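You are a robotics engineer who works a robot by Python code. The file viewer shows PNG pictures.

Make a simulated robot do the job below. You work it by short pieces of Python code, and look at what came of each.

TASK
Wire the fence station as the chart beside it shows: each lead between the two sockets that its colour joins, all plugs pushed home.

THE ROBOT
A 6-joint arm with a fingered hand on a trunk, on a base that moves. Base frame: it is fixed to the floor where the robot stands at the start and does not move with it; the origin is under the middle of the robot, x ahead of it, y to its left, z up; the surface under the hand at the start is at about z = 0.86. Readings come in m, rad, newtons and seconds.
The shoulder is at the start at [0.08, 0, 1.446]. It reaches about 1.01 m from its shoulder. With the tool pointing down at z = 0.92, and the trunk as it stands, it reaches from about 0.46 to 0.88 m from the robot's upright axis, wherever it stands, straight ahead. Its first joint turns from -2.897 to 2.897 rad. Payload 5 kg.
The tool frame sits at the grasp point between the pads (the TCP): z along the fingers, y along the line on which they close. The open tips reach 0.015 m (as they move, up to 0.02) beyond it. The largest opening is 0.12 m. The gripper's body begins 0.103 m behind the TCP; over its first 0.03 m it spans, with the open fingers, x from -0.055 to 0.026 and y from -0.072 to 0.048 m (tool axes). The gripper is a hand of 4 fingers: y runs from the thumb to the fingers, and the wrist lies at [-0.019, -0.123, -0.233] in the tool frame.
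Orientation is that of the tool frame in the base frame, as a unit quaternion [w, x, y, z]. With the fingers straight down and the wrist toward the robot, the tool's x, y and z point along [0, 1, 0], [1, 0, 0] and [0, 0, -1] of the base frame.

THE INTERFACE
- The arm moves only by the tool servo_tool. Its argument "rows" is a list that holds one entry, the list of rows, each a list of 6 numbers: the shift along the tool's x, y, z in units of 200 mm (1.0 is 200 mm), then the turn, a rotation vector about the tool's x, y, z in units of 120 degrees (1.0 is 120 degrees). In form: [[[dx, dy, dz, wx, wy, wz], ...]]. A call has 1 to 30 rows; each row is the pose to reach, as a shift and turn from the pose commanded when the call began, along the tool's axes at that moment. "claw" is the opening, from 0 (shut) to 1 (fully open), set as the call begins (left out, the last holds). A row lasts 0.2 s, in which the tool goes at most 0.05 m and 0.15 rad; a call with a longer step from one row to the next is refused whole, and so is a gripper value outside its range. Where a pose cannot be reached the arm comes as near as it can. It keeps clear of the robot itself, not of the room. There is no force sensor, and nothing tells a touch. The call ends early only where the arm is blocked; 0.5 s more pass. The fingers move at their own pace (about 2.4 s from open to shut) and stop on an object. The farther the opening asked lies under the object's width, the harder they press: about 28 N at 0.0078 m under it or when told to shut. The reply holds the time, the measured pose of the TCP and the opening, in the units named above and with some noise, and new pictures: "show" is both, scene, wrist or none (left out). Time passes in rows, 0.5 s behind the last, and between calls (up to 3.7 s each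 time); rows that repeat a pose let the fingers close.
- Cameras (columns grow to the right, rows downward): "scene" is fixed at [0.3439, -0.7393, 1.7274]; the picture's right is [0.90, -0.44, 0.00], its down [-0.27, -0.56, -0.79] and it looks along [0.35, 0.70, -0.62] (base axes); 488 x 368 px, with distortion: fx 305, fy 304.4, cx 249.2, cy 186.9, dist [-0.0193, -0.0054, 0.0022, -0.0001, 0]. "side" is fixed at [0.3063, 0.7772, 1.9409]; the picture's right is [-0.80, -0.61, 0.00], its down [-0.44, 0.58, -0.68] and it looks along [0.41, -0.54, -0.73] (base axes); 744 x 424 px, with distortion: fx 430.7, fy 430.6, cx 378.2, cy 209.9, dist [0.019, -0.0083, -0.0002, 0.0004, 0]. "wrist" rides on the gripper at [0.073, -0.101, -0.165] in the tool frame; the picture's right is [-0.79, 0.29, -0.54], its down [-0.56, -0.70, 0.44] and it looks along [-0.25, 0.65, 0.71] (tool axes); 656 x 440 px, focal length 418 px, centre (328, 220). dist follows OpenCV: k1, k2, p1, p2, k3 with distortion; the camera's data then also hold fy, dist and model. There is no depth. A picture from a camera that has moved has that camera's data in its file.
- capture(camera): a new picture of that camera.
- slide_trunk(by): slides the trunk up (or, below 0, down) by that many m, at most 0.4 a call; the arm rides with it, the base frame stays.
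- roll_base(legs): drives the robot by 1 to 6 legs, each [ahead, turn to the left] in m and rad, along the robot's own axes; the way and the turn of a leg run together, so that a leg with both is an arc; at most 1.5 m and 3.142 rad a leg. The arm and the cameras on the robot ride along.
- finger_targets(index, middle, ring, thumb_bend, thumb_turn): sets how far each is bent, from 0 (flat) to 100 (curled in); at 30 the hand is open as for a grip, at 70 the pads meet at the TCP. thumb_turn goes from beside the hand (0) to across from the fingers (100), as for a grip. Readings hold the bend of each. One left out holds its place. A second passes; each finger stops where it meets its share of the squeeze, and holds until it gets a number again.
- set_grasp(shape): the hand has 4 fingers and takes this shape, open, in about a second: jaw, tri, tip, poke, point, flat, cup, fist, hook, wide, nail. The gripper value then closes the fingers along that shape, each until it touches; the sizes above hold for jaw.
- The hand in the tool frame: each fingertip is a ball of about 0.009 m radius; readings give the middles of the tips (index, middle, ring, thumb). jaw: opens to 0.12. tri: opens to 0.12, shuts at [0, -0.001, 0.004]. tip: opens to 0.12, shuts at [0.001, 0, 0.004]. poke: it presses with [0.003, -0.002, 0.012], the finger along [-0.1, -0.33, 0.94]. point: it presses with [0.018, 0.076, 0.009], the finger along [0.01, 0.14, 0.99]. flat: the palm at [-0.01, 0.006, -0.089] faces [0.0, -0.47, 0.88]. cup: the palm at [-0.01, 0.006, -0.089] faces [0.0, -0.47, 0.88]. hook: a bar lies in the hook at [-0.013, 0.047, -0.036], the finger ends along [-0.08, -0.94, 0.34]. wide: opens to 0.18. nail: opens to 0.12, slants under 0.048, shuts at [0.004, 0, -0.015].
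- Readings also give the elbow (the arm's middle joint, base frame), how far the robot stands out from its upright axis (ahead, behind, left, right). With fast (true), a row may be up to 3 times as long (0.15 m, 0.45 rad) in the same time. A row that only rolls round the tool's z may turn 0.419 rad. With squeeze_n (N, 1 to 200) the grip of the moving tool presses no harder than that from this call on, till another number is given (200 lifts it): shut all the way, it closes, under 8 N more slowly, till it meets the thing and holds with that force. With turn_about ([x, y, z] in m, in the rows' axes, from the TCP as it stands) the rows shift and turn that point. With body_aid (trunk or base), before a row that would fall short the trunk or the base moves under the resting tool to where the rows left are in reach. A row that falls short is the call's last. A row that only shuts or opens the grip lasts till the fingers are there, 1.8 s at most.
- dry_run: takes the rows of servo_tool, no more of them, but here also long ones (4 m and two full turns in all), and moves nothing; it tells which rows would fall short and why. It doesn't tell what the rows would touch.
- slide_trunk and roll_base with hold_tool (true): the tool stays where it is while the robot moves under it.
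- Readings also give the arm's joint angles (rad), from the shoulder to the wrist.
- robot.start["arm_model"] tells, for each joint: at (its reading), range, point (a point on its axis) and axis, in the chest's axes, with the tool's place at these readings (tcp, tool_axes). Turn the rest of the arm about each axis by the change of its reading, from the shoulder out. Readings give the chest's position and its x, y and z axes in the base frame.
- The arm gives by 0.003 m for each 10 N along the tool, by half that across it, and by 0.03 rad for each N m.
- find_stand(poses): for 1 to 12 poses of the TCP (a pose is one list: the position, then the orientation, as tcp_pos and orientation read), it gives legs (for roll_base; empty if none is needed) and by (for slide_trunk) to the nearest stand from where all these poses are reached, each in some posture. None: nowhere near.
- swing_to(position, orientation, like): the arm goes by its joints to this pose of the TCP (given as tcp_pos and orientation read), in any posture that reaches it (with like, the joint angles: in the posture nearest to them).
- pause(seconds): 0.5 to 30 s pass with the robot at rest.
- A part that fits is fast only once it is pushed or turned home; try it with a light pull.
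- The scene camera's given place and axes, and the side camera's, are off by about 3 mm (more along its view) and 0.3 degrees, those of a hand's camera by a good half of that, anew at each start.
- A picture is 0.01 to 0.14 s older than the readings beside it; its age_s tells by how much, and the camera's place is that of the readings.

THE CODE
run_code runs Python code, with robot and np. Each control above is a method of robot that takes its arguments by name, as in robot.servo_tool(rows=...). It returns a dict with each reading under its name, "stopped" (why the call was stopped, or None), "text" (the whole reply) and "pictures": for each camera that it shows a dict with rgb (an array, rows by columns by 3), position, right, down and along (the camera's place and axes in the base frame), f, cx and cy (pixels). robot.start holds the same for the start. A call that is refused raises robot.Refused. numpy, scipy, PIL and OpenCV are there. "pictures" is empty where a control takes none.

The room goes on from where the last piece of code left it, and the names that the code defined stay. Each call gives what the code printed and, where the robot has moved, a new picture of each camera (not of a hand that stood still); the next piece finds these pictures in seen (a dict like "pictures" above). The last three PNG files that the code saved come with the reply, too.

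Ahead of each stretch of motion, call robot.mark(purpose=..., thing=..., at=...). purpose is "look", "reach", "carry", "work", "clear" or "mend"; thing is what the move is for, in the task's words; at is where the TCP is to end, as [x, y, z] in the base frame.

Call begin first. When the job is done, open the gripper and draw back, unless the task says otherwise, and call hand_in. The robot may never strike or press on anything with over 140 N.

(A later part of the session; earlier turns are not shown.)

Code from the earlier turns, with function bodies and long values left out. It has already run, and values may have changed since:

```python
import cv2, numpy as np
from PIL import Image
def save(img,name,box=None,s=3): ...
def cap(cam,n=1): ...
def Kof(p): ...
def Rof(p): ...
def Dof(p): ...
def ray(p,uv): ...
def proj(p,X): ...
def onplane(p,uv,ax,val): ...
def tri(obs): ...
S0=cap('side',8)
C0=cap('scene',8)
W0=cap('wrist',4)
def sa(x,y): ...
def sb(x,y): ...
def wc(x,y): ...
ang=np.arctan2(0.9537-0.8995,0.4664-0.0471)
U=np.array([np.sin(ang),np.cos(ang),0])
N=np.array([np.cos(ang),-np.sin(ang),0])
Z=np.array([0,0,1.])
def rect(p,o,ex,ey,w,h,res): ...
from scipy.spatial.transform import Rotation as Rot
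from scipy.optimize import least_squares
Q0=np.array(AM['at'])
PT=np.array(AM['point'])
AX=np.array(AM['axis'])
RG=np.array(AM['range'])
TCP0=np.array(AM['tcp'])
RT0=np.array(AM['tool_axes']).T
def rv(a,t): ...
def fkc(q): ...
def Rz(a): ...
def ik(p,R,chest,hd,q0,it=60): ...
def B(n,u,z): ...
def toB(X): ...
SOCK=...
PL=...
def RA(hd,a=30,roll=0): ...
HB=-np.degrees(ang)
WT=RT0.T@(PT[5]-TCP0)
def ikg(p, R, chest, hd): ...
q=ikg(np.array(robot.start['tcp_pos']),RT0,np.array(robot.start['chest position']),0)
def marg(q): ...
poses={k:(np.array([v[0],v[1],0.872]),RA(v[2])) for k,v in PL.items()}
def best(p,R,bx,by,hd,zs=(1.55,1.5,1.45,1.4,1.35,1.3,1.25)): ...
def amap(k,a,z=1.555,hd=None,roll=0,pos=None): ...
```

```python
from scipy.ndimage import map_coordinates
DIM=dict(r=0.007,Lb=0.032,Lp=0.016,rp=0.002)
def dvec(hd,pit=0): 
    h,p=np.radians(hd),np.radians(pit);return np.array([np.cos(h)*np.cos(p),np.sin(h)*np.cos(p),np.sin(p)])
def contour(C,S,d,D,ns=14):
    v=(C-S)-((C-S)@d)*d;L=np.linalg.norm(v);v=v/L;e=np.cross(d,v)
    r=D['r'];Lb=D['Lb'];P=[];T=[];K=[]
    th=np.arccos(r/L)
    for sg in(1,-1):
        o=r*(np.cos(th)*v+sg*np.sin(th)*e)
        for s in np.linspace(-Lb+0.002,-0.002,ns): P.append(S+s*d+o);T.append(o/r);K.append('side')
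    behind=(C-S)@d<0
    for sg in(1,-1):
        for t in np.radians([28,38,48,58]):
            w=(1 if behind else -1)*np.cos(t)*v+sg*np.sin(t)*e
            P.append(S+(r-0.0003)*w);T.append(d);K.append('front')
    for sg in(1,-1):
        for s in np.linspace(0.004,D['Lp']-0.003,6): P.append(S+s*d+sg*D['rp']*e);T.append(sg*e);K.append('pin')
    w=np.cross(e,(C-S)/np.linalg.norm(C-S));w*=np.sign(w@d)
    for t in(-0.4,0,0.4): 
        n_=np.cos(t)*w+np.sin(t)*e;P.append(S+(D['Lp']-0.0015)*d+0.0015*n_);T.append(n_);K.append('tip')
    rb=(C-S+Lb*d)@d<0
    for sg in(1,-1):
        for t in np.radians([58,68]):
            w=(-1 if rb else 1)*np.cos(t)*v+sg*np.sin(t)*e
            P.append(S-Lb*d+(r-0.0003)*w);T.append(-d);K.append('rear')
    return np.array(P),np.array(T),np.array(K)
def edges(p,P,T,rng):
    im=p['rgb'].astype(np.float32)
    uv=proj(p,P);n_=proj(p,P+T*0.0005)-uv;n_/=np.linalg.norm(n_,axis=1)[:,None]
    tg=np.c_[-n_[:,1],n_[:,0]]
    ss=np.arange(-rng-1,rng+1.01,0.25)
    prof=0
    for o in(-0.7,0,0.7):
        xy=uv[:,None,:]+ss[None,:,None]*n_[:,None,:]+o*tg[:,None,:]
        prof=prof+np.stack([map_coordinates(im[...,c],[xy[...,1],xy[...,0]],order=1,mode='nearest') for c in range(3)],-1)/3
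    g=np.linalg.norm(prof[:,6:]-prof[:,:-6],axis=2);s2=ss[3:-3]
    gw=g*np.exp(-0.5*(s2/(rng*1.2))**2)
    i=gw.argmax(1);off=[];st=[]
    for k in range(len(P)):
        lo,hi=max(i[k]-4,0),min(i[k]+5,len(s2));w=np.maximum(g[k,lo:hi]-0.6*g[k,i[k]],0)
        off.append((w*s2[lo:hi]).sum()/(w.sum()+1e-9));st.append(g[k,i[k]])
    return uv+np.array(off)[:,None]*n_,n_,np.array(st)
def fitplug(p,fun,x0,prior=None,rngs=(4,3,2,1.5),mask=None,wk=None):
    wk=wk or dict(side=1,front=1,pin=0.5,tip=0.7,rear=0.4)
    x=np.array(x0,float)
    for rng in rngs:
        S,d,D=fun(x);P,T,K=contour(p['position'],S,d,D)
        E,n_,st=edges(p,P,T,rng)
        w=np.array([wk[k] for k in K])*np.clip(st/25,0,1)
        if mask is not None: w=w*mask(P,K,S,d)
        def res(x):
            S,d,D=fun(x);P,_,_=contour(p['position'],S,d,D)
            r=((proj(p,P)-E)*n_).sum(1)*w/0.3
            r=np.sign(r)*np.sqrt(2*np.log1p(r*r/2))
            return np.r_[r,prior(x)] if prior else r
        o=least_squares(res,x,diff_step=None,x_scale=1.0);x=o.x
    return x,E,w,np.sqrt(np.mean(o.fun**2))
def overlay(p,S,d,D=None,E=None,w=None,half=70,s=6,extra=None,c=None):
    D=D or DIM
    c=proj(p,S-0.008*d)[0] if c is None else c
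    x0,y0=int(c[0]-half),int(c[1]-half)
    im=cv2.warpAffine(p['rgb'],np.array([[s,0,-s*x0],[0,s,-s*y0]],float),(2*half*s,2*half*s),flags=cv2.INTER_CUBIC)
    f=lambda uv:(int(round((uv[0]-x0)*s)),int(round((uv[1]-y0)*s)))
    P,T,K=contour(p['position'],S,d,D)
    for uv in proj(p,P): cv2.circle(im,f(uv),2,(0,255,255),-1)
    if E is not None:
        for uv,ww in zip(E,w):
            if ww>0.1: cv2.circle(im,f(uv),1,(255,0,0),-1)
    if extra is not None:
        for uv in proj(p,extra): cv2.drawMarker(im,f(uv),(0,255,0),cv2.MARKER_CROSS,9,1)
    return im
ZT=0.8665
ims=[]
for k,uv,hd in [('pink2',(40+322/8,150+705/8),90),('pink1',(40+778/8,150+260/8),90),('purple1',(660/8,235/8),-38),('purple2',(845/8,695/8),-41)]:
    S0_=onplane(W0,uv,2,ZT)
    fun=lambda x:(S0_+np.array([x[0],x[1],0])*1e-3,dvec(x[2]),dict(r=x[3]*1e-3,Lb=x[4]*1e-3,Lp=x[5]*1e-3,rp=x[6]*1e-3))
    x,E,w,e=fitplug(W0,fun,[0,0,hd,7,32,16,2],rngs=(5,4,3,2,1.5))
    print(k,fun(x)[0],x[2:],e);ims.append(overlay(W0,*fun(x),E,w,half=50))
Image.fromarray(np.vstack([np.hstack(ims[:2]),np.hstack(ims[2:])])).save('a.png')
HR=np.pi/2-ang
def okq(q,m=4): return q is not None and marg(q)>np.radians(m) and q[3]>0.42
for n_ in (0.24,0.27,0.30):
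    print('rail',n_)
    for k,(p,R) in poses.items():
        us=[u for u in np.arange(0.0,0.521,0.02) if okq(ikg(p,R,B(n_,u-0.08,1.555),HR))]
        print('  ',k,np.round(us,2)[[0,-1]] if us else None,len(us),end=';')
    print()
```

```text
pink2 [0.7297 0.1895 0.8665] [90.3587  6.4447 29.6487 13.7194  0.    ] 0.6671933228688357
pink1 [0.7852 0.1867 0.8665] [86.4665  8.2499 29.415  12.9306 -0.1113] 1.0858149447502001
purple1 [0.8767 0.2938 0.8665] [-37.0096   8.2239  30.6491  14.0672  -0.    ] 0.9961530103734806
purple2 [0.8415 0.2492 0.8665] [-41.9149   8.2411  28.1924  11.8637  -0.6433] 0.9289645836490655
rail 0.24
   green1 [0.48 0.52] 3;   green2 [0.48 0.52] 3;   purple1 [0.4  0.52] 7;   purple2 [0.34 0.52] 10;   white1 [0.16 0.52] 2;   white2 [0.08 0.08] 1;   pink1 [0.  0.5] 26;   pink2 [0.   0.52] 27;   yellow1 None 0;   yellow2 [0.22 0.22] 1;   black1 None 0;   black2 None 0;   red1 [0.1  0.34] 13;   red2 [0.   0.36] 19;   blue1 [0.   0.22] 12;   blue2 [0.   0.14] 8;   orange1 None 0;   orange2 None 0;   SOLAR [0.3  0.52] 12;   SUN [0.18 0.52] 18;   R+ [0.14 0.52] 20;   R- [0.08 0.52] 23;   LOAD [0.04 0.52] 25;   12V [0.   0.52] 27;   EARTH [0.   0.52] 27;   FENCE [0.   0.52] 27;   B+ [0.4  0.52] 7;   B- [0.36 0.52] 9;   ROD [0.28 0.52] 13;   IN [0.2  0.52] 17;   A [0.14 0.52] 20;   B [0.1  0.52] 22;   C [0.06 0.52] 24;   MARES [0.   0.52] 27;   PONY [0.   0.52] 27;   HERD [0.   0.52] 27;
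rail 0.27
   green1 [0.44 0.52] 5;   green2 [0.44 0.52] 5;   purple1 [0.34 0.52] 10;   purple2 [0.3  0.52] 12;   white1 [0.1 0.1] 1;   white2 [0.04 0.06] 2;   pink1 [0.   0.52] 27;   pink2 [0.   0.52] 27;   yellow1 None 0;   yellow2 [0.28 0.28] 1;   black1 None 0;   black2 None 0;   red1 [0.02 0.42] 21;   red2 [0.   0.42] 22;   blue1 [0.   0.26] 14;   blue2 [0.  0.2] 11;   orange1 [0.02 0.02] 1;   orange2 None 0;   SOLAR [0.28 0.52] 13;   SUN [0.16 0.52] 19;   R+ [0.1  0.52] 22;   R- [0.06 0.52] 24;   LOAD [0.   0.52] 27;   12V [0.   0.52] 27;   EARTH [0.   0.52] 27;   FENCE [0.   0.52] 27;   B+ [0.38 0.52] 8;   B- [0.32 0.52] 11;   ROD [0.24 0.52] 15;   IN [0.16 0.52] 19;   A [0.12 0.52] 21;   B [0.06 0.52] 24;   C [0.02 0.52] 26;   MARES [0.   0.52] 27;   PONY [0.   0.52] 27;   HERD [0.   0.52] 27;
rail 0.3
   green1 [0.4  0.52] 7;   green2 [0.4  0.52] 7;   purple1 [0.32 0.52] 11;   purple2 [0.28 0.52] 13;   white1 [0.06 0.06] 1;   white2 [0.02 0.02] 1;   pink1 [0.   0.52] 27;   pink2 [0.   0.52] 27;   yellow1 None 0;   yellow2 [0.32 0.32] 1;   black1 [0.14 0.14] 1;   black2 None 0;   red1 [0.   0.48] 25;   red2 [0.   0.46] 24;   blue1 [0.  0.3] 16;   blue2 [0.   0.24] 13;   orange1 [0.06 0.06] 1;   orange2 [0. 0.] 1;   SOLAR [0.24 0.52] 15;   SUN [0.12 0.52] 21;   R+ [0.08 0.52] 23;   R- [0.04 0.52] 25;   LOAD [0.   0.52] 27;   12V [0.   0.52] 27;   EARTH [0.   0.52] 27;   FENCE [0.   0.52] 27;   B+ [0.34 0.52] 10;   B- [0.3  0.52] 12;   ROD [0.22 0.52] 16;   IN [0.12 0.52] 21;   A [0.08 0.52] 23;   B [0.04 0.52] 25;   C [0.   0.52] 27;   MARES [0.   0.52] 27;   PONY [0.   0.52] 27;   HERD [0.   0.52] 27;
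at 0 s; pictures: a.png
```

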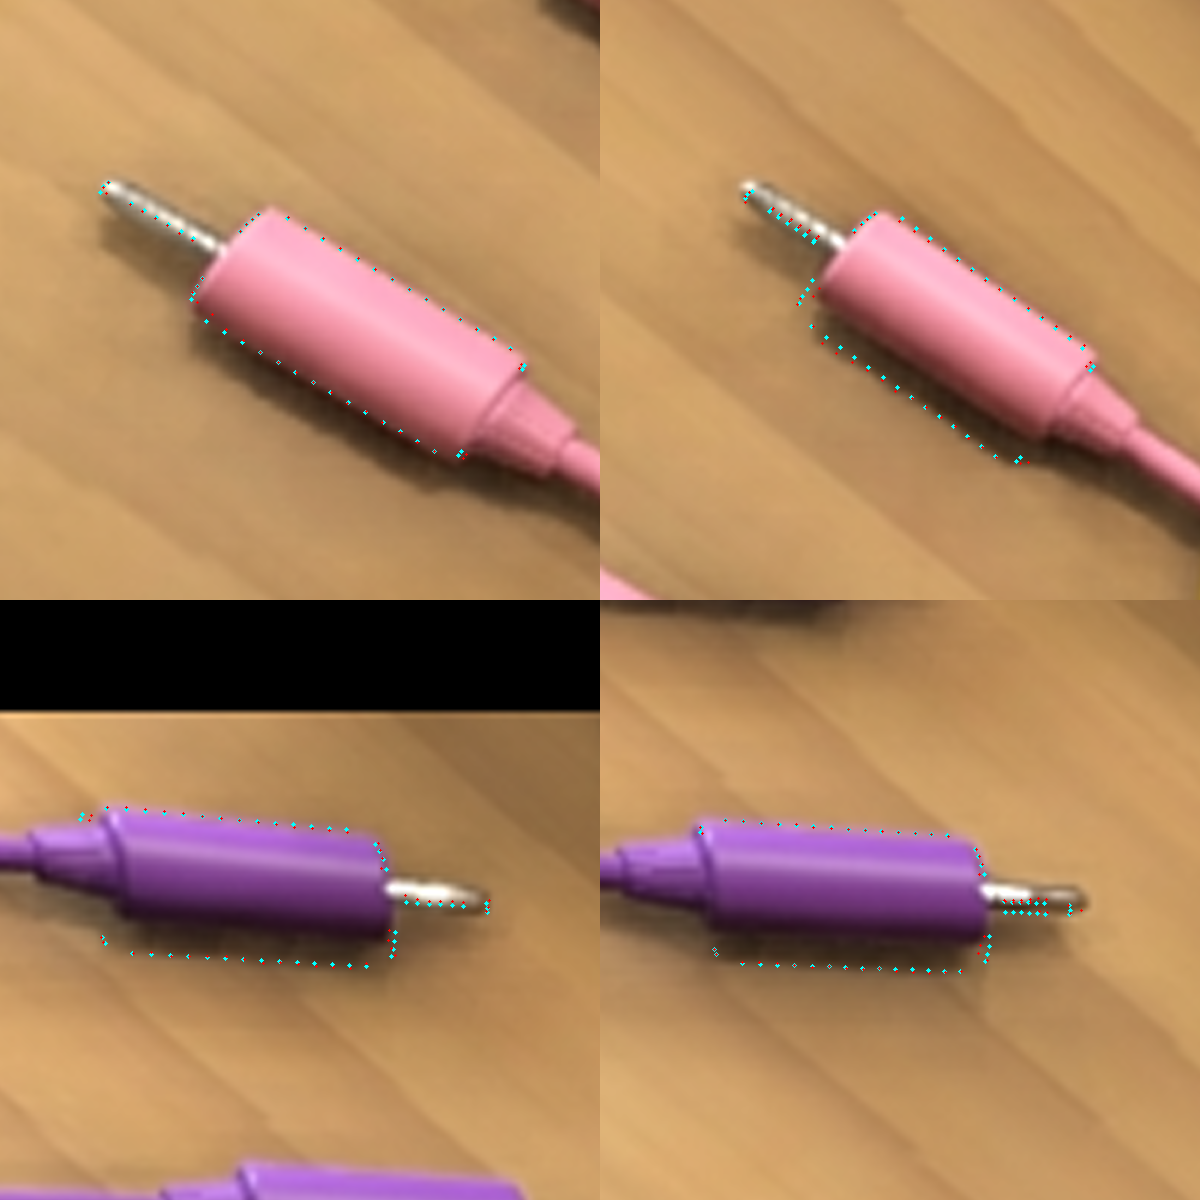

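```python
th=HR;c=0.30/np.cos(th/2+ang);Larc=c*(th/2)/np.sin(th/2);Rr=Larc/th
p0=np.array(robot.start['tcp_pos'])
for t in np.linspace(0,th,6):
    q=ikg(p0,RT0,np.array([Rr*np.sin(t),Rr*(1-np.cos(t)),1.555]),t);print(np.degrees(q).round())
LOG=[]
def note(r,tag=''):
    global LAST
    LAST=r;LOG.append((tag,r))
    print(tag,'t',r['time'],'stop',r['stopped'],'tcpB',toB(r['tcp_pos']),'open',r['opening'],'q',np.degrees(r['joint angles']).round(),'chest',toB(r['chest position']))
    return r
robot.mark(purpose='reach',thing='pink lead',at=[0.787,0.169,0.87])
r=note(robot.set_grasp(shape='tip'),'tip');print(r['text'])
r=note(robot.slide_trunk(by=0.108,hold_tool=True),'trunk');print(r['text'])
```

```text
[ -5.  19.   0.  82.  -3. -64.   6.]
[ 15.   5.   0. 101.  -1. -69.   1.]
[ 42.  -5.   0. 112.   6. -71.  -9.]
[ 76.  -9.   0. 117.  16. -74. -26.]
[110.  -5.   0. 113.  25. -80. -42.]
[137.   5.   0. 101.  30. -84. -52.]
tip t 0.9 stop None tcpB [0.6978 0.1552 0.9769] open 0.1161 q [ -5.  23.   0.  95.  -3. -81.   5.] chest [0.0002 0.001  1.4467]
time: 0.9
tcp_pos: [0.7119, 0.0645, 0.9769]
orientation: [0.001, 0.707, 0.707, 0.001]
opening: 0.1161
shape: tip
bend: [32.0, 90.0, 94.0, 30.0, 97.0]
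fingertips: [[-0.0005, 0.0639, 0.005], [-0.0113, -0.0048, -0.05], [-0.0326, -0.0085, -0.0628], [0.0, -0.0698, 0.0026]]
joint angles: [-0.089, 0.394, 0.0, 1.665, -0.054, -1.417, 0.08]
elbow: [0.2724, 0.0156, 1.0843]
trunk travel left (down, up): [-0.725, 0.115]
robot x, y, heading: [0.0031, -0.0009, -0.004]
stands out: [0.788, 0.296, 0.338, 0.338]
chest position: [0.0003, 0.001, 1.4467]
chest axes: [[1.0, 0.0, 0.0], [0.0, 1.0, 0.0], [0.0, 0.0, 1.0]]
trunk t 3.1 stop None tcpB [0.6977 0.1569 0.9768] open 0.1161 q [ -5.  19.   0.  82.  -3. -64.   6.] chest [0.0011 0.0007 1.5542]
time: 3.1
tcp_pos: [0.7121, 0.0662, 0.9768]
orientation: [0.001, 0.707, 0.707, 0.001]
opening: 0.1161
shape: tip
bend: [32.0, 93.0, 95.0, 30.0, 97.0]
fingertips: [[-0.0005, 0.0639, 0.005], [-0.0122, -0.0039, -0.0566], [-0.0322, -0.0086, -0.0659], [0.0, -0.0698, 0.0026]]
joint angles: [-0.089, 0.333, 0.0, 1.431, -0.059, -1.121, 0.098]
elbow: [0.247, 0.0128, 1.1846]
trunk travel left (down, up): [-0.833, 0.007]
robot x, y, heading: [0.0031, -0.0009, -0.004]
stands out: [0.788, 0.296, 0.338, 0.338]
chest position: [0.0012, 0.0006, 1.5542]
chest axes: [[1.0, 0.0, 0.0], [0.0, 1.0, 0.0], [0.0, 0.0, 1.0]]
at 3 s; pictures: scene, wrist, side
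```

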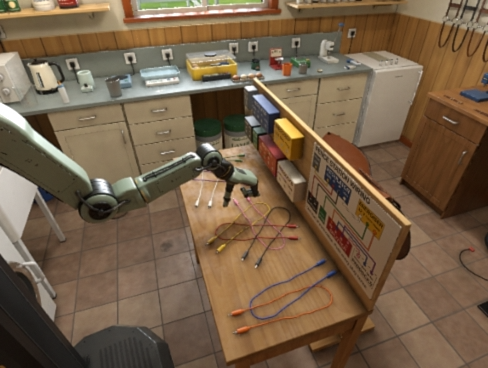

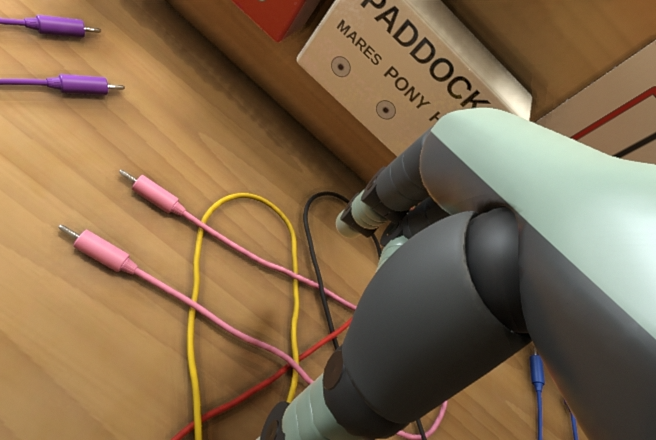

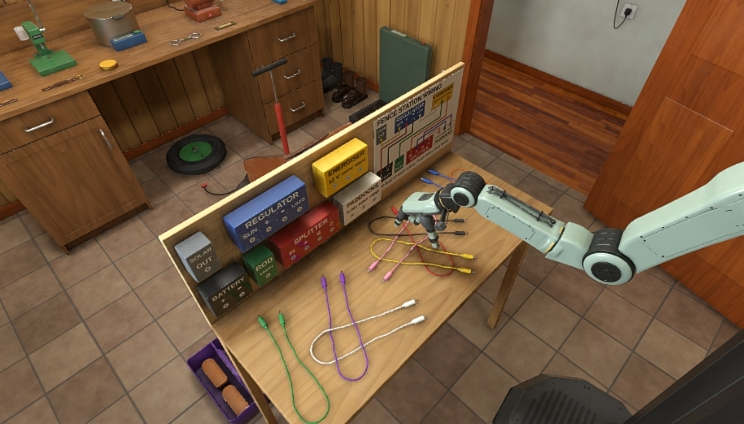

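```python
W1=cap('wrist',3)
def flow(pa,pb,pts,win=21):
    a=cv2.cvtColor(pa['rgb'],cv2.COLOR_RGB2GRAY);b=cv2.cvtColor(pb['rgb'],cv2.COLOR_RGB2GRAY)
    n,st,_=cv2.calcOpticalFlowPyrLK(a,b,np.float32(pts).reshape(-1,1,2),None,winSize=(win,win));return n.reshape(-1,2)
pts=np.array([(340,67),(385,110),(80,240),(138,182),(107,87)],float)
Xs=[onplane(W0,uv,2,z) for uv,z in zip(pts,(0.968,0.968,ZT,ZT,ZT))]
print(flow(W0,W1,pts)-pts,proj(W1,Xs)-pts,W1['position']-W0['position'])
r=note(robot.roll_base(legs=[[float(Larc),float(th)]],hold_tool=True),'arc');print(r['text'])
W2=cap('wrist',3)
print(flow(W0,W2,pts)-pts,proj(W2,Xs)-pts,W2['position']-W0['position'])
```

```text
[[ 0.7072 -0.9749]
 [ 0.8022 -0.8405]
 [ 0.3074 -0.6146]
 [ 0.2926 -0.7363]
 [ 0.6513 -0.8808]] [[-0.4338 -1.4331]
 [-0.3828 -1.0975]
 [-2.4173 -1.5229]
 [-1.7569 -1.5846]
 [-1.6841 -2.1002]] [ 0.0004 -0.0006 -0.0012]
arc t 13.1 stop None tcpB [0.6957 0.1429 0.9768] open 0.1161 q [112.  -5.   0. 112.  25. -81. -43.] chest [0.2881 0.2436 1.5522]
time: 13.1
tcp_pos: [0.7083, 0.0525, 0.9768]
orientation: [0.0, 0.713, 0.701, 0.0]
opening: 0.1161
shape: tip
bend: [32.0, 93.0, 95.0, 30.0, 97.0]
fingertips: [[-0.0005, 0.0639, 0.005], [-0.0122, -0.0039, -0.0566], [-0.0322, -0.0086, -0.0659], [0.0, -0.0698, 0.0026]]
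joint angles: [1.958, -0.084, 0.0, 1.96, 0.445, -1.407, -0.752]
elbow: [0.3519, 0.2757, 1.1433]
trunk travel left (down, up): [-0.833, 0.007]
robot x, y, heading: [0.3154, 0.2055, 1.154]
stands out: [0.296, 0.296, 0.338, 0.493]
chest position: [0.317, 0.2047, 1.5522]
chest axes: [[0.4037, 0.9149, 0.0], [-0.9149, 0.4037, 0.0001], [0.0, -0.0001, 1.0]]
cut short: leg 1
[[-14.984  -15.6681]
 [-13.9277 -15.3678]
 [-18.1997 -13.5347]
 [-16.5242 -13.3074]
 [-16.5329 -13.1749]] [[-13.9759 -15.4061]
 [-12.8791 -15.1251]
 [-16.8196 -12.9837]
 [-15.3208 -12.6943]
 [-16.6404 -12.8528]] [-0.0021 -0.0106 -0.0006]
at 13 s; pictures: scene, wrist, side
```

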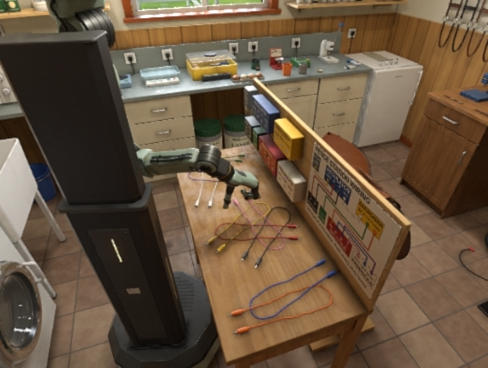

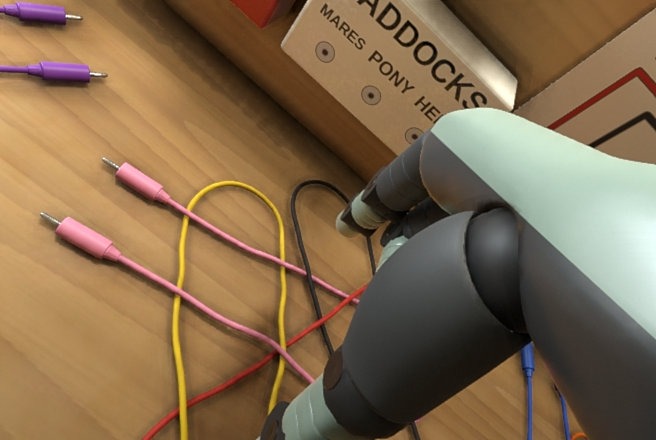

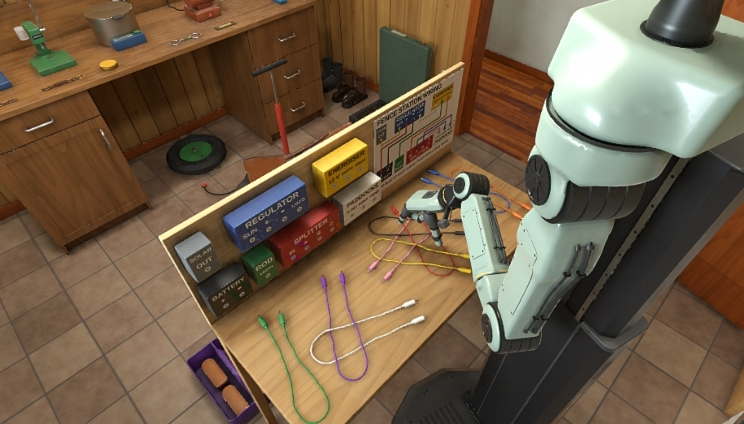

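```python
from scipy.interpolate import BSpline
def qR(q): return Rot.from_quat([q[1],q[2],q[3],q[0]]).as_matrix()
def Rq(R): q=Rot.from_matrix(R).as_quat();return [q[3],q[0],q[1],q[2]]
def s2p(s): return np.array(s[:3],float),RA(*s[3:6])
def p2s(p,R,near=(90,30,0)):
    o=least_squares(lambda x:Rot.from_matrix(RA(*x).T@R).as_rotvec(),near);return np.r_[p,o.x]
def sync(near=None):
    global CS
    CS=p2s(np.array(LAST['tcp_pos']),qR(LAST['orientation']),near if near is not None else CS[3:]);return CS
CS=np.array([0,0,0,90,0,0.]);sync();print(CS)
def plan(wps,v=0.035,w=0.12,nmin=1,start=None,ease=True):
    Wp=np.array([CS if start is None else start]+[np.array(x,float) for x in wps]);n=len(Wp);k=min(2,n-1)
    t=np.r_[[0]*k,np.linspace(0,1,n-k+1),[1]*k]
    D=BSpline(t,Wp,k)(np.linspace(0,1,300))
    Rs=Rot.from_matrix([RA(*s[3:]) for s in D])
    dp=np.linalg.norm(np.diff(D[:,:3],axis=0),axis=1)/v;dr=(Rs[:-1].inv()*Rs[1:]).magnitude()/w
    c=np.r_[0,np.cumsum(np.maximum(dp,dr)+1e-9)];Lc=c[-1]
    m=max(int(np.ceil(Lc+(1.5 if ease and Lc>1 else 0))),nmin,1)
    sp=np.ones(m)
    if ease and m>=3: sp[0]=0.55;sp[-1]=0.35
    if ease and m>=5: sp[-2]=0.75
    cc=np.cumsum(sp)/sp.sum()*Lc
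    return np.array([[np.interp(x,c,D[:,j]) for j in range(6)] for x in cc])
def torows(Ss,start=None):
    p0,R0=s2p(CS if start is None else start);rows=[]
    for s in Ss:
        p,R=s2p(s);rows.append([float(x) for x in np.r_[R0.T@(p-p0)/0.2,Rot.from_matrix(R0.T@R).as_rotvec()/np.radians(120)]])
    return rows
def heading(): 
    a=LAST['chest axes'][0];return np.arctan2(a[1],a[0])
def check(Ss,pr=True):
    qs=[ikg(*s2p(s),np.array(LAST['chest position']),heading()) for s in Ss]
    if any(q is None for q in qs): 
        print('out of reach at',[i for i,q in enumerate(qs) if q is None]);return False
    qs=np.degrees(qs)
    if pr: print('rows',len(Ss),'qmin',qs.min(0).round(),'qmax',qs.max(0).round())
    return True
def dry(Ss):
    r=robot.dry_run(rows=[torows(Ss)]);print(r['text'][:700]);return r
ERR=[]
def run(Ss,tag='',**kw):
    global CS
    for i in range(0,len(Ss),30):
        part=Ss[i:i+30]
        r=robot.servo_tool(rows=[torows(part)],**kw);CS=np.array(part[-1]);note(r,tag)
        p,R=s2p(CS);e=np.array(r['tcp_pos'])-p;er=Rot.from_matrix(qR(r['orientation'])@R.T).as_rotvec()
        ERR.append(np.r_[e,er]);print('   errB mm',(toB(e)*1e3).round(1),'deg',np.degrees(toB(er)).round(2),'tips',np.round(np.array(r['fingertips'])[[0,3]]*1e3,1).tolist())
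        if r['stopped'] or 'short' in r['text']: print(r['text']);break
    return r
def go(wps,tag='',v=0.035,w=0.12,nmin=1,**kw): return run(plan(wps,v,w,nmin),tag,**kw)
def St(p,hd,a=30,roll=0): return np.r_[p,hd,a,roll]
DIM=dict(r=0.0065,Lb=0.030,Lp=0.014,rp=0.0018)
Sp=np.array([0.7860,0.1867,ZT]);d=dvec(88)
g=Sp-0.020*d;g[2]=0.875
pre=St(g+Z*0.03,88)
P1=plan([St([0.765,0.13,0.96],89,18),pre],nmin=9);check(P1);dry(P1)
P2=plan([pre,St(g,88),St(B(0.77,0.25,0.97),60),St(B(0.80,.234,0.975),HB),St(B(0.868,.234,0.975),HB)]);check(P2);dry(P2)
```

```text
[ 0.7083  0.0525  0.9768 89.0275  0.      0.    ]
rows 9 qmin [104.  -5.   0.  86.  26. -81. -41.] qmax [111.   2.   0. 112.  45. -74. -32.]
every row is in reach
fingertips at the last pose, as now bent (base frame): [[0.849, 0.167, 0.901], [0.78, 0.128, 0.948], [0.774, 0.106, 0.945], [0.715, 0.17, 0.904]]
rows 21 qmin [ 69. -12.   0.  85. -41. -80. -41.] qmax [111.   6.   0. 111.  44. -53. 107.]
every row is in reach
fingertips at the last pose, as now bent (base frame): [[0.885, 0.057, 0.971], [0.853, 0.13, 1.018], [0.831, 0.137, 1.015], [0.901, 0.19, 0.973]]
at 13 s; pictures: scene, wrist, side
```

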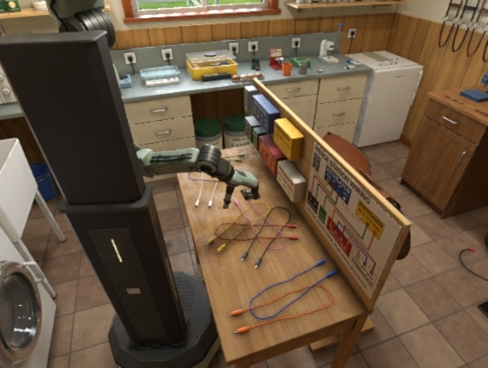

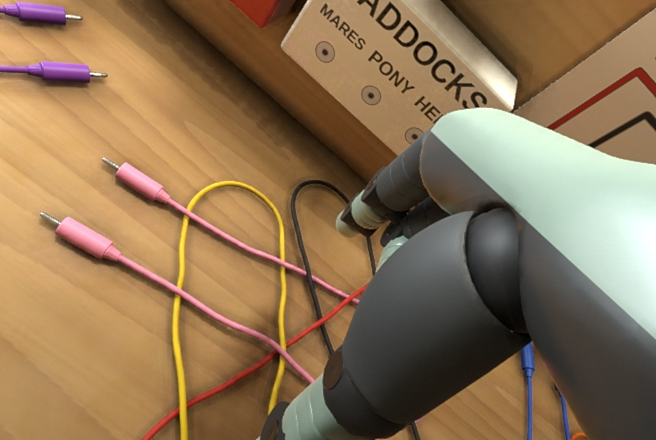

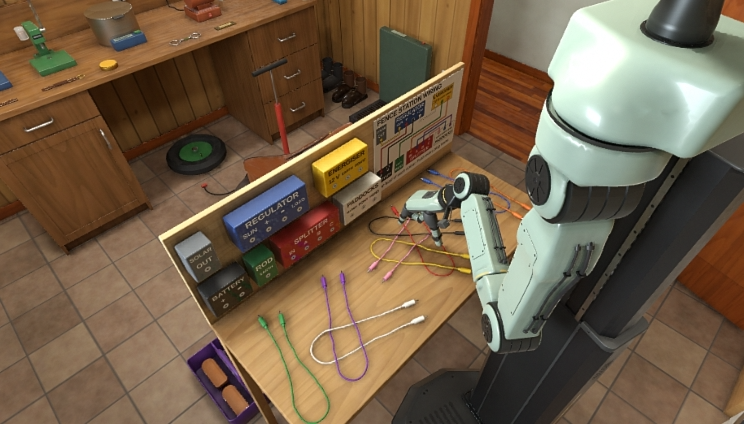

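```python
robot.mark(purpose='reach',thing='pink lead, first plug',at=g.tolist())
r=run(P1,'pre pink1',claw=0.25);print(r['text'])
W3=cap('wrist',3);save(W3['rgb'],'a.png',(200,200,420,420),5)
```

```text
pre pink1 t 15.4 stop None tcpB [0.7566 0.2652 0.9039] open 0.0279 q [104.   2.   0.  86.  45. -74. -33.] chest [0.2881 0.2435 1.5522]
   errB mm [-0.8 -0.8 -1.1] deg [0.09 0.1  0.09] tips [[2.0, 16.3, 4.2], [-0.4, -18.7, 2.5]]
time: 15.4
tcp_pos: [0.7844, 0.166, 0.9039]
orientation: [-0.181, 0.694, 0.671, 0.186]
opening: 0.0279
shape: tip
bend: [65.0, 94.0, 96.0, 61.0, 100.0]
fingertips: [[0.002, 0.0163, 0.0042], [-0.0119, -0.0035, -0.0573], [-0.0325, -0.0079, -0.0661], [-0.0004, -0.0187, 0.0025]]
joint angles: [1.819, 0.037, 0.0, 1.497, 0.78, -1.292, -0.581]
elbow: [0.3914, 0.2474, 1.1505]
joints allow a turn about the tool's z of: [2.269, -1.396]
trunk travel left (down, up): [-0.833, 0.007]
robot x, y, heading: [0.3154, 0.2055, 1.154]
stands out: [0.296, 0.296, 0.338, 0.52]
chest position: [0.3169, 0.2046, 1.5522]
chest axes: [[0.404, 0.9148, 0.0], [-0.9148, 0.404, 0.0001], [0.0001, -0.0001, 1.0]]
at 15 s; pictures: scene, wrist, side, a.png
```

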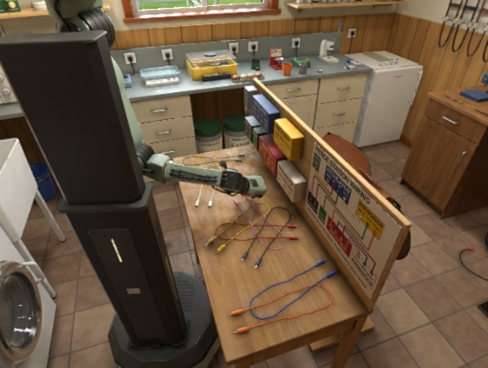

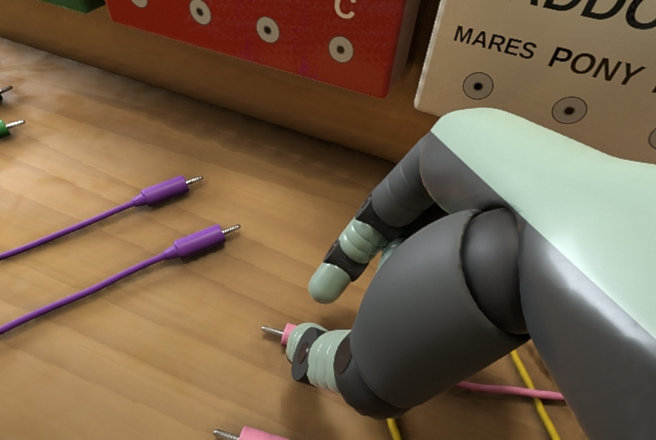

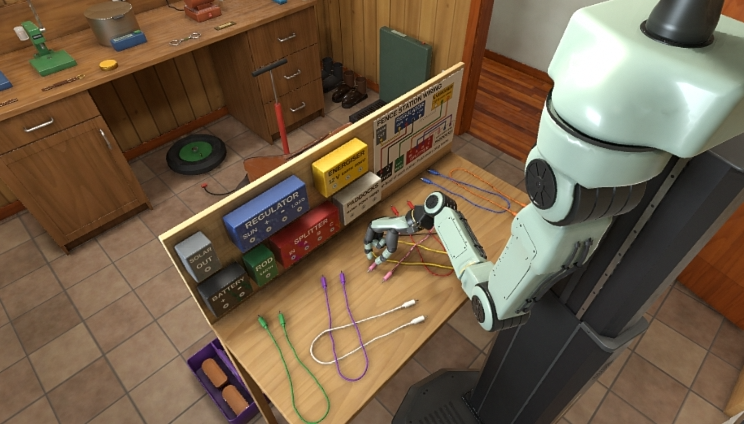

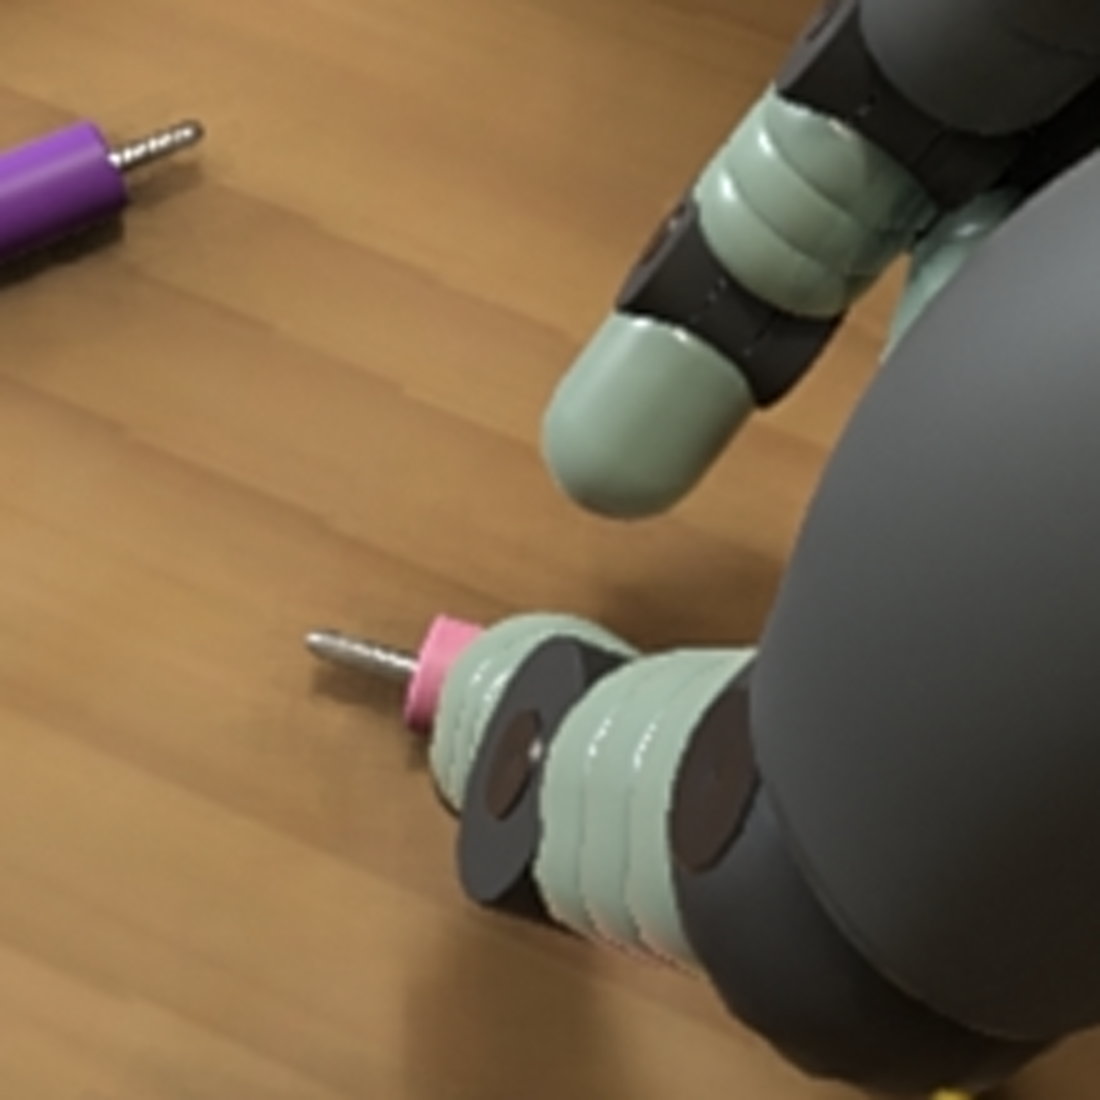

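```python
NF=0.8865
def sockdet(p,X0,srch=0.005,occ=None):
    res=0.0002;h=0.011+srch
    im=rect(p,X0+U*h+Z*h,-U,-Z,2*h,2*h,res).astype(np.float32)
    g=im.mean(2);n=int(0.0105/res);yy,xx=np.mgrid[-n:n+1,-n:n+1]*res;rr=np.hypot(xx,yy)
    T=np.exp(-(rr/0.0024)**4);m=(rr<0.0055).astype(np.float32);T=-(T-(T*m).sum()/m.sum())*m
    sc=cv2.filter2D(g,-1,T.astype(np.float32))
    bgm=cv2.filter2D(g,-1,m/m.sum());sc=sc/(bgm+10)
    c=int(round(h/res));k=int(srch/res);sub=sc[c-k:c+k+1,c-k:c+k+1];i,j=np.unravel_index(sub.argmax(),sub.shape);i+=c-k;j+=c-k
    dj=0.5*(sc[i,j-1]-sc[i,j+1])/(sc[i,j-1]-2*sc[i,j]+sc[i,j+1]);di=0.5*(sc[i-1,j]-sc[i+1,j])/(sc[i-1,j]-2*sc[i,j]+sc[i+1,j])
    X=X0+U*h+Z*h-U*(j+dj)*res-Z*(i+di)*res
    vis=im.astype(np.uint8).copy();cv2.circle(vis,(int(j),int(i)),int(0.008/res),(0,255,0),1);cv2.circle(vis,(int(j),int(i)),1,(255,0,0),-1)
    return proj(p,X)[0],X,sc[i,j]/m.sum(),vis
SX={k:B(NF,*v) for k,v in SOCK.items()}
def detall(p,names=None,srch=0.005,minsc=0.03):
    out={};vs=[]
    for k in names or SX:
        if (SX[k]-p['position'])@p['along']<0.05: continue
        uv=proj(p,SX[k])[0]
        if not(10<uv[0]<646 and 10<uv[1]<430):continue
        uv,X,sc,vis=sockdet(p,SX[k],srch)
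        cv2.putText(vis,k,(2,14),0,0.5,(255,255,0),1);vs.append(vis)
        print('  ',k,uv.round(2),(toB(X-SX[k])*1e3).round(1),round(float(sc),3))
        if sc>minsc: out[k]=uv
    return out,vs
vs=[];OB={}
for nm,p in [('W0',W0),('W2',W2),('W3',W3)]:
    print(nm);OB[nm],v=detall(p);vs+=v
def sheet(vs,name,nc=8):
    h=max(v.shape[0] for v in vs);w=max(v.shape[1] for v in vs);nc=min(nc,len(vs));nr=(len(vs)+nc-1)//nc
    S=np.zeros((nr*h,nc*w,3),np.uint8)
    for i,v in enumerate(vs): S[i//nc*h:i//nc*h+v.shape[0],i%nc*w:i%nc*w+v.shape[1]]=v
    Image.fromarray(S).save(name)
sheet(vs,'a.png')
Rt=qR(LAST['orientation']);print(Rt.T@(W3['position']-LAST['tcp_pos']),Rof(W3)@Rt, Rof(W0)@qR(robot.start['orientation']))
print('index',proj(W3,LAST['tcp_pos']+Rt@np.array(LAST['fingertips'][0])))
for k in('MARES','PONY'):print(k,toB(tri([(W0,OB['W0'][k]),(W2,OB['W2'][k]),(W3,OB['W3'][k])])[0]),tri([(W0,OB['W0'][k]),(W2,OB['W2'][k]),(W3,OB['W3'][k])])[1])
```

```text
W0
   MARES [339.55  67.59] [ 0.  -2.3 -0.7] 0.077
   PONY [384.4  110.55] [-0.  -2.6 -0.9] 0.082
   HERD [418.5  147.33] [-0.   4.4 -3.8] 0.015
W2
   MARES [324.58  51.94] [-0.  -1.7 -1.1] 0.075
   PONY [370.47  95.24] [-0.  -1.9 -1.4] 0.076
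   HERD [414.16 136.23] [-0.  -2.2 -1.6] 0.072
W3
   B [267.    29.68] [-0.  -1.9 -1.9] 0.088
   C [340.06  49.25] [-0.  -2.1 -2. ] 0.08
   MARES [477.58  86.05] [-0.  -2.8 -2. ] 0.1
   PONY [568.77 110.49] [-0.  -3.3 -2. ] 0.091
[ 0.0739 -0.0999 -0.1654] [[-0.7883  0.289  -0.5433]
 [-0.5606 -0.7013  0.4403]
 [-0.2538  0.6516  0.7148]] [[-0.79    0.2899 -0.5402]
 [-0.5591 -0.7023  0.4407]
 [-0.2516  0.6502  0.7169]]
index [[324.3121 285.0172]]
MARES [0.8839 0.2316 0.9692] [array([-0.6,  0.5]), array([0.3, 0.6]), array([-0.2, -1.6])]
PONY [0.8824 0.184  0.9698] [array([-0.7,  0.4]), array([0.3, 0.5]), array([ 0.1, -1.4])]
at 15 s; pictures: a.png
```

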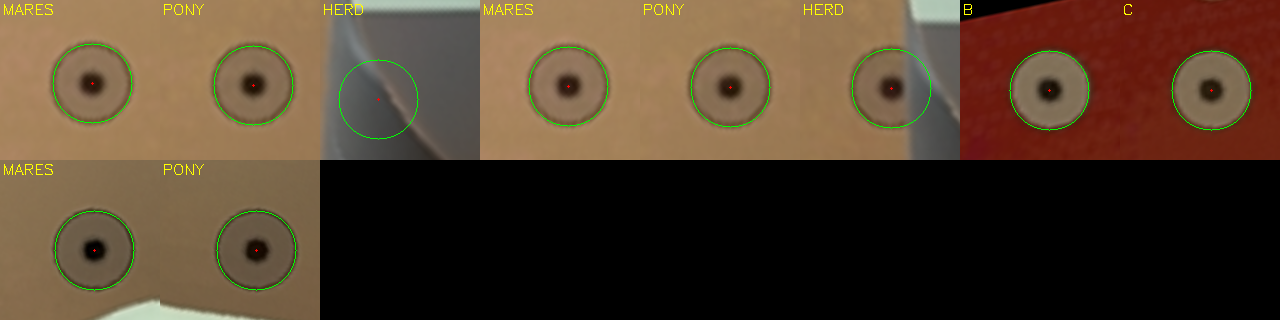

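```python
def feat(rgb,lw=0.25):
    f=np.log(rgb.astype(np.float32)+18);m=f.mean(2,keepdims=True)
    return np.concatenate([(f-m)*130,m*130*lw],2)
def edges(p,P,T,rng,K=None):
    key='_f%g'%p.get('lw',0.25)
    if key not in p: p[key]=feat(p['rgb'],p.get('lw',0.25))
    im=p[key]
    uv=proj(p,P);n_=proj(p,P+T*0.0005)-uv;n_/=np.linalg.norm(n_,axis=1)[:,None]
    tg=np.c_[-n_[:,1],n_[:,0]]
    ss=np.arange(-rng-1,rng+1.01,0.25);prof=0
    for o in(-0.7,0,0.7):
        xy=uv[:,None,:]+ss[None,:,None]*n_[:,None,:]+o*tg[:,None,:]
        prof=prof+np.stack([map_coordinates(im[...,c],[xy[...,1],xy[...,0]],order=1,mode='nearest') for c in range(im.shape[2])],-1)/3
    g=np.linalg.norm(prof[:,6:]-prof[:,:-6],axis=2);s2=ss[3:-3]
    i=(g*np.exp(-0.5*(s2/(rng*1.2))**2)).argmax(1);off=[];st=[]
    for k in range(len(P)):
        lo,hi=max(i[k]-4,0),min(i[k]+5,len(s2));w=np.maximum(g[k,lo:hi]-0.6*g[k,i[k]],0)
        off.append((w*s2[lo:hi]).sum()/(w.sum()+1e-9));st.append(g[k,i[k]])
    return uv+np.array(off)[:,None]*n_,n_,np.array(st)
WK=dict(side=1,front=1,pin=0.0,tip=0.3,rear=0.4)
ims=[];FIT={}
for k,S_,hd in [('purple1',np.array([0.8767,0.2938,ZT]),-38),('purple2',np.array([0.8415,0.2492,ZT]),-41),('pink1',np.array([0.786,0.1867,ZT]),88),('pink2',np.array([0.7297,0.1895,ZT]),90)]:
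    for nm,p in [('W0',W0),('W2',W2),('W3',W3)]:
        if nm=='W3' and 'pink' in k: continue
        fun=lambda x:(S_+np.array([x[0],x[1],0])*1e-3,dvec(x[2]),dict(r=x[3]*1e-3,Lb=x[4]*1e-3,Lp=x[5]*1e-3,rp=0.0018))
        x,E,w,e=fitplug(p,fun,[0,0,hd,6.5,30,14],rngs=(6,4,3,2,1.5),wk=WK,prior=lambda x:(x[3:]-[6.5,30,14])/[.5,1,1])
        FIT[k,nm]=(p,proj(p,fun(x)[0])[0]);print(k,nm,fun(x)[0],x[2:],round(e,2));ims.append(overlay(p,*fun(x),E,w,half=45,s=4))
sheet(ims,'a.png',4)
for k in('purple1','purple2'): print(k,tri([FIT[k,n] for n in('W0','W2','W3')]))
print(tri([(W0,(118.4,170.8)),(W3,(261.0,327.8))]),onplane(W3,(261.0,327.8),2,ZT),onplane(W0,(118.4,170.8),2,ZT))
```

```text
purple1 W0 [0.8791 0.2948 0.8665] [-39.2573   6.3467  29.6522  12.7162] 0.48
purple1 W2 [0.8787 0.2953 0.8665] [-39.544    6.3604  29.4954  12.2445] 0.54
purple1 W3 [0.8764 0.2934 0.8665] [-39.8796   6.3881  29.4528  12.7725] 0.53
purple2 W0 [0.8438 0.2505 0.8665] [-42.4355   6.3064  29.7981  12.7662] 0.36
purple2 W2 [0.8434 0.2511 0.8665] [-42.3379   6.3381  29.3867  12.8557] 0.4
purple2 W3 [0.8418 0.2493 0.8665] [-42.372    6.3297  29.6681  12.5116] 0.33
pink1 W0 [0.7867 0.1871 0.8665] [88.9146  6.6682 30.1376 13.7585] 0.31
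pink1 W2 [0.7866 0.1877 0.8665] [88.9568  6.6182 30.0342 13.5754] 0.32
pink2 W0 [0.7298 0.1897 0.8665] [89.9265  6.6081 30.0589 13.6388] 0.32
pink2 W2 [0.7297 0.1902 0.8665] [89.8364  6.6031 29.8683 13.4461] 0.32
purple1 (array([0.8736, 0.2916, 0.8712]), [array([-0.2,  0.9]), array([0.5, 1. ]), array([-0.8, -1.7])])
purple2 (array([0.8368, 0.247 , 0.8742]), [array([0. , 0.7]), array([0.9, 0.7]), array([-1.3, -1.1])])
(array([0.7814, 0.1984, 0.8744]), [array([0.9, 0.8]), array([-1.3, -0.5])]) [0.785  0.1994 0.8665] [0.7865 0.2009 0.8665]
at 15 s; pictures: a.png
```

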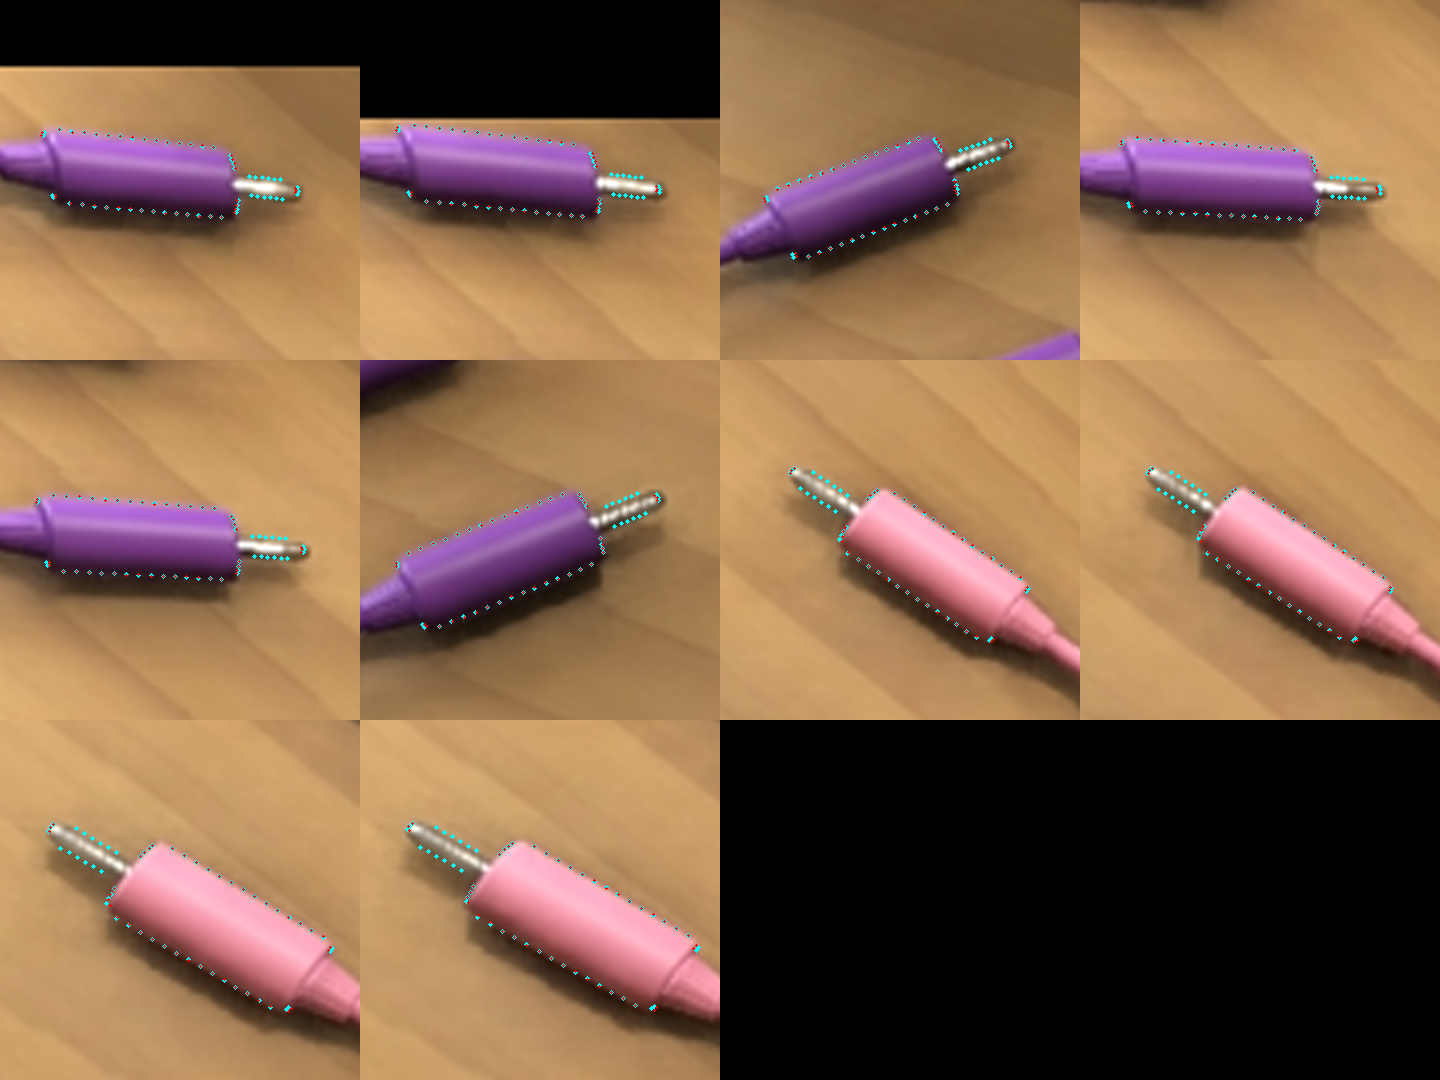

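```python
RC=np.mean([Rof(W3)@Rt,Rof(W0)@qR(robot.start['orientation']),Rof(W2)@qR(LOG[2][1]['orientation'])],0);u_,_,v_=np.linalg.svd(RC);RC=u_@v_   # tool -> cam
CT=np.array([0.073,-0.101,-0.165])
def toolcam(p): 
    q=dict(p);q.update(position=CT.copy(),right=RC[0],down=RC[1],along=RC[2]);return q
def ballfit(p,X,r0=0.0085,angs=range(60,221,10)):
    c=proj(p,X)[0];dep=(X-p['position'])@p['along'];rad=r0*p['f']/dep
    im=feat(p['rgb'],0.4)
    for rng in(4,2):
        pts=[]
        for a in np.radians(list(angs)):
            n_=np.array([np.cos(a),np.sin(a)]);ss=np.arange(-rng-1,rng+1.01,0.25);xy=c+(rad+ss)[:,None]*n_
            pr=np.stack([map_coordinates(im[...,k],[xy[:,1],xy[:,0]],order=1) for k in range(4)],-1);g_=np.linalg.norm(pr[6:]-pr[:-6],axis=1);s2=ss[3:-3]
            i=g_.argmax();lo,hi=max(i-4,0),i+5;w=np.maximum(g_[lo:hi]-0.6*g_[i],0);pts.append(c+(rad+(w*s2[lo:hi]).sum()/w.sum())*n_)
        pts=np.array(pts);o=least_squares(lambda x:np.linalg.norm(pts-x[:2],axis=1)-x[2],[*c,rad],loss='soft_l1',f_scale=0.3);c=o.x[:2];rad=o.x[2]
    return c,rad*dep/p['f'],np.std(o.fun)
Xi=np.array(LAST['fingertips'][0]);print(ballfit(toolcam(W3),Xi),proj(toolcam(W3),Xi))
def wcam(p,s=None):
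    s=CS if s is None else s
    Rt=Rof(p).T@RC;q=dict(p);q['raw']=p['position'];q['position']=np.array(s[:3])+Rt@CT;q['Rt']=Rt;q['tcp']=np.array(s[:3]);return q
W3c=wcam(W3);print(W3c['position']-W3['position'],onplane(W3c,(261.0,327.8),2,ZT))
```

```text
(array([324.6773, 286.4027]), np.float64(0.008711539971044253), np.float64(0.17262344458236184)) [[325.0244 282.2291]]
[-0.0003  0.0007  0.0003] [0.7848 0.2002 0.8665]
at 15 s; pictures: none, as the robot has not moved
```

```python
CT0=CT.copy();CT=CT0-RC[1]*0.0021+RC[0]*0.0002
W3c=wcam(W3);tip=onplane(W3c,(261.0,327.8),2,ZT);print(tip)
hd=89;d=dvec(hd);rt=np.cross(d,Z)
g=tip-d*(0.0135+0.0195)+rt*0.001;g[2]=0.873
print(g)
r=go([St(g,hd)],'down pink1',v=0.014,claw=0.31)
W4=cap('wrist',3);save(W4['rgb'],'a.png',(220,220,400,400),6)
```

```text
[0.787  0.2008 0.8665]
[0.7874 0.1678 0.873 ]
down pink1 t 16.7 stop None tcpB [0.7597 0.2659 0.8746] open 0.0388 q [104.   4.   0.  79.  46. -71. -38.] chest [0.2872 0.2435 1.5534]
   errB mm [ 0.2 -1.4  1.6] deg [-0.03  0.25  0.06] tips [[1.1, 26.8, 5.3], [1.1, -28.2, 2.2]]
at 17 s; pictures: scene, wrist, side, a.png
```

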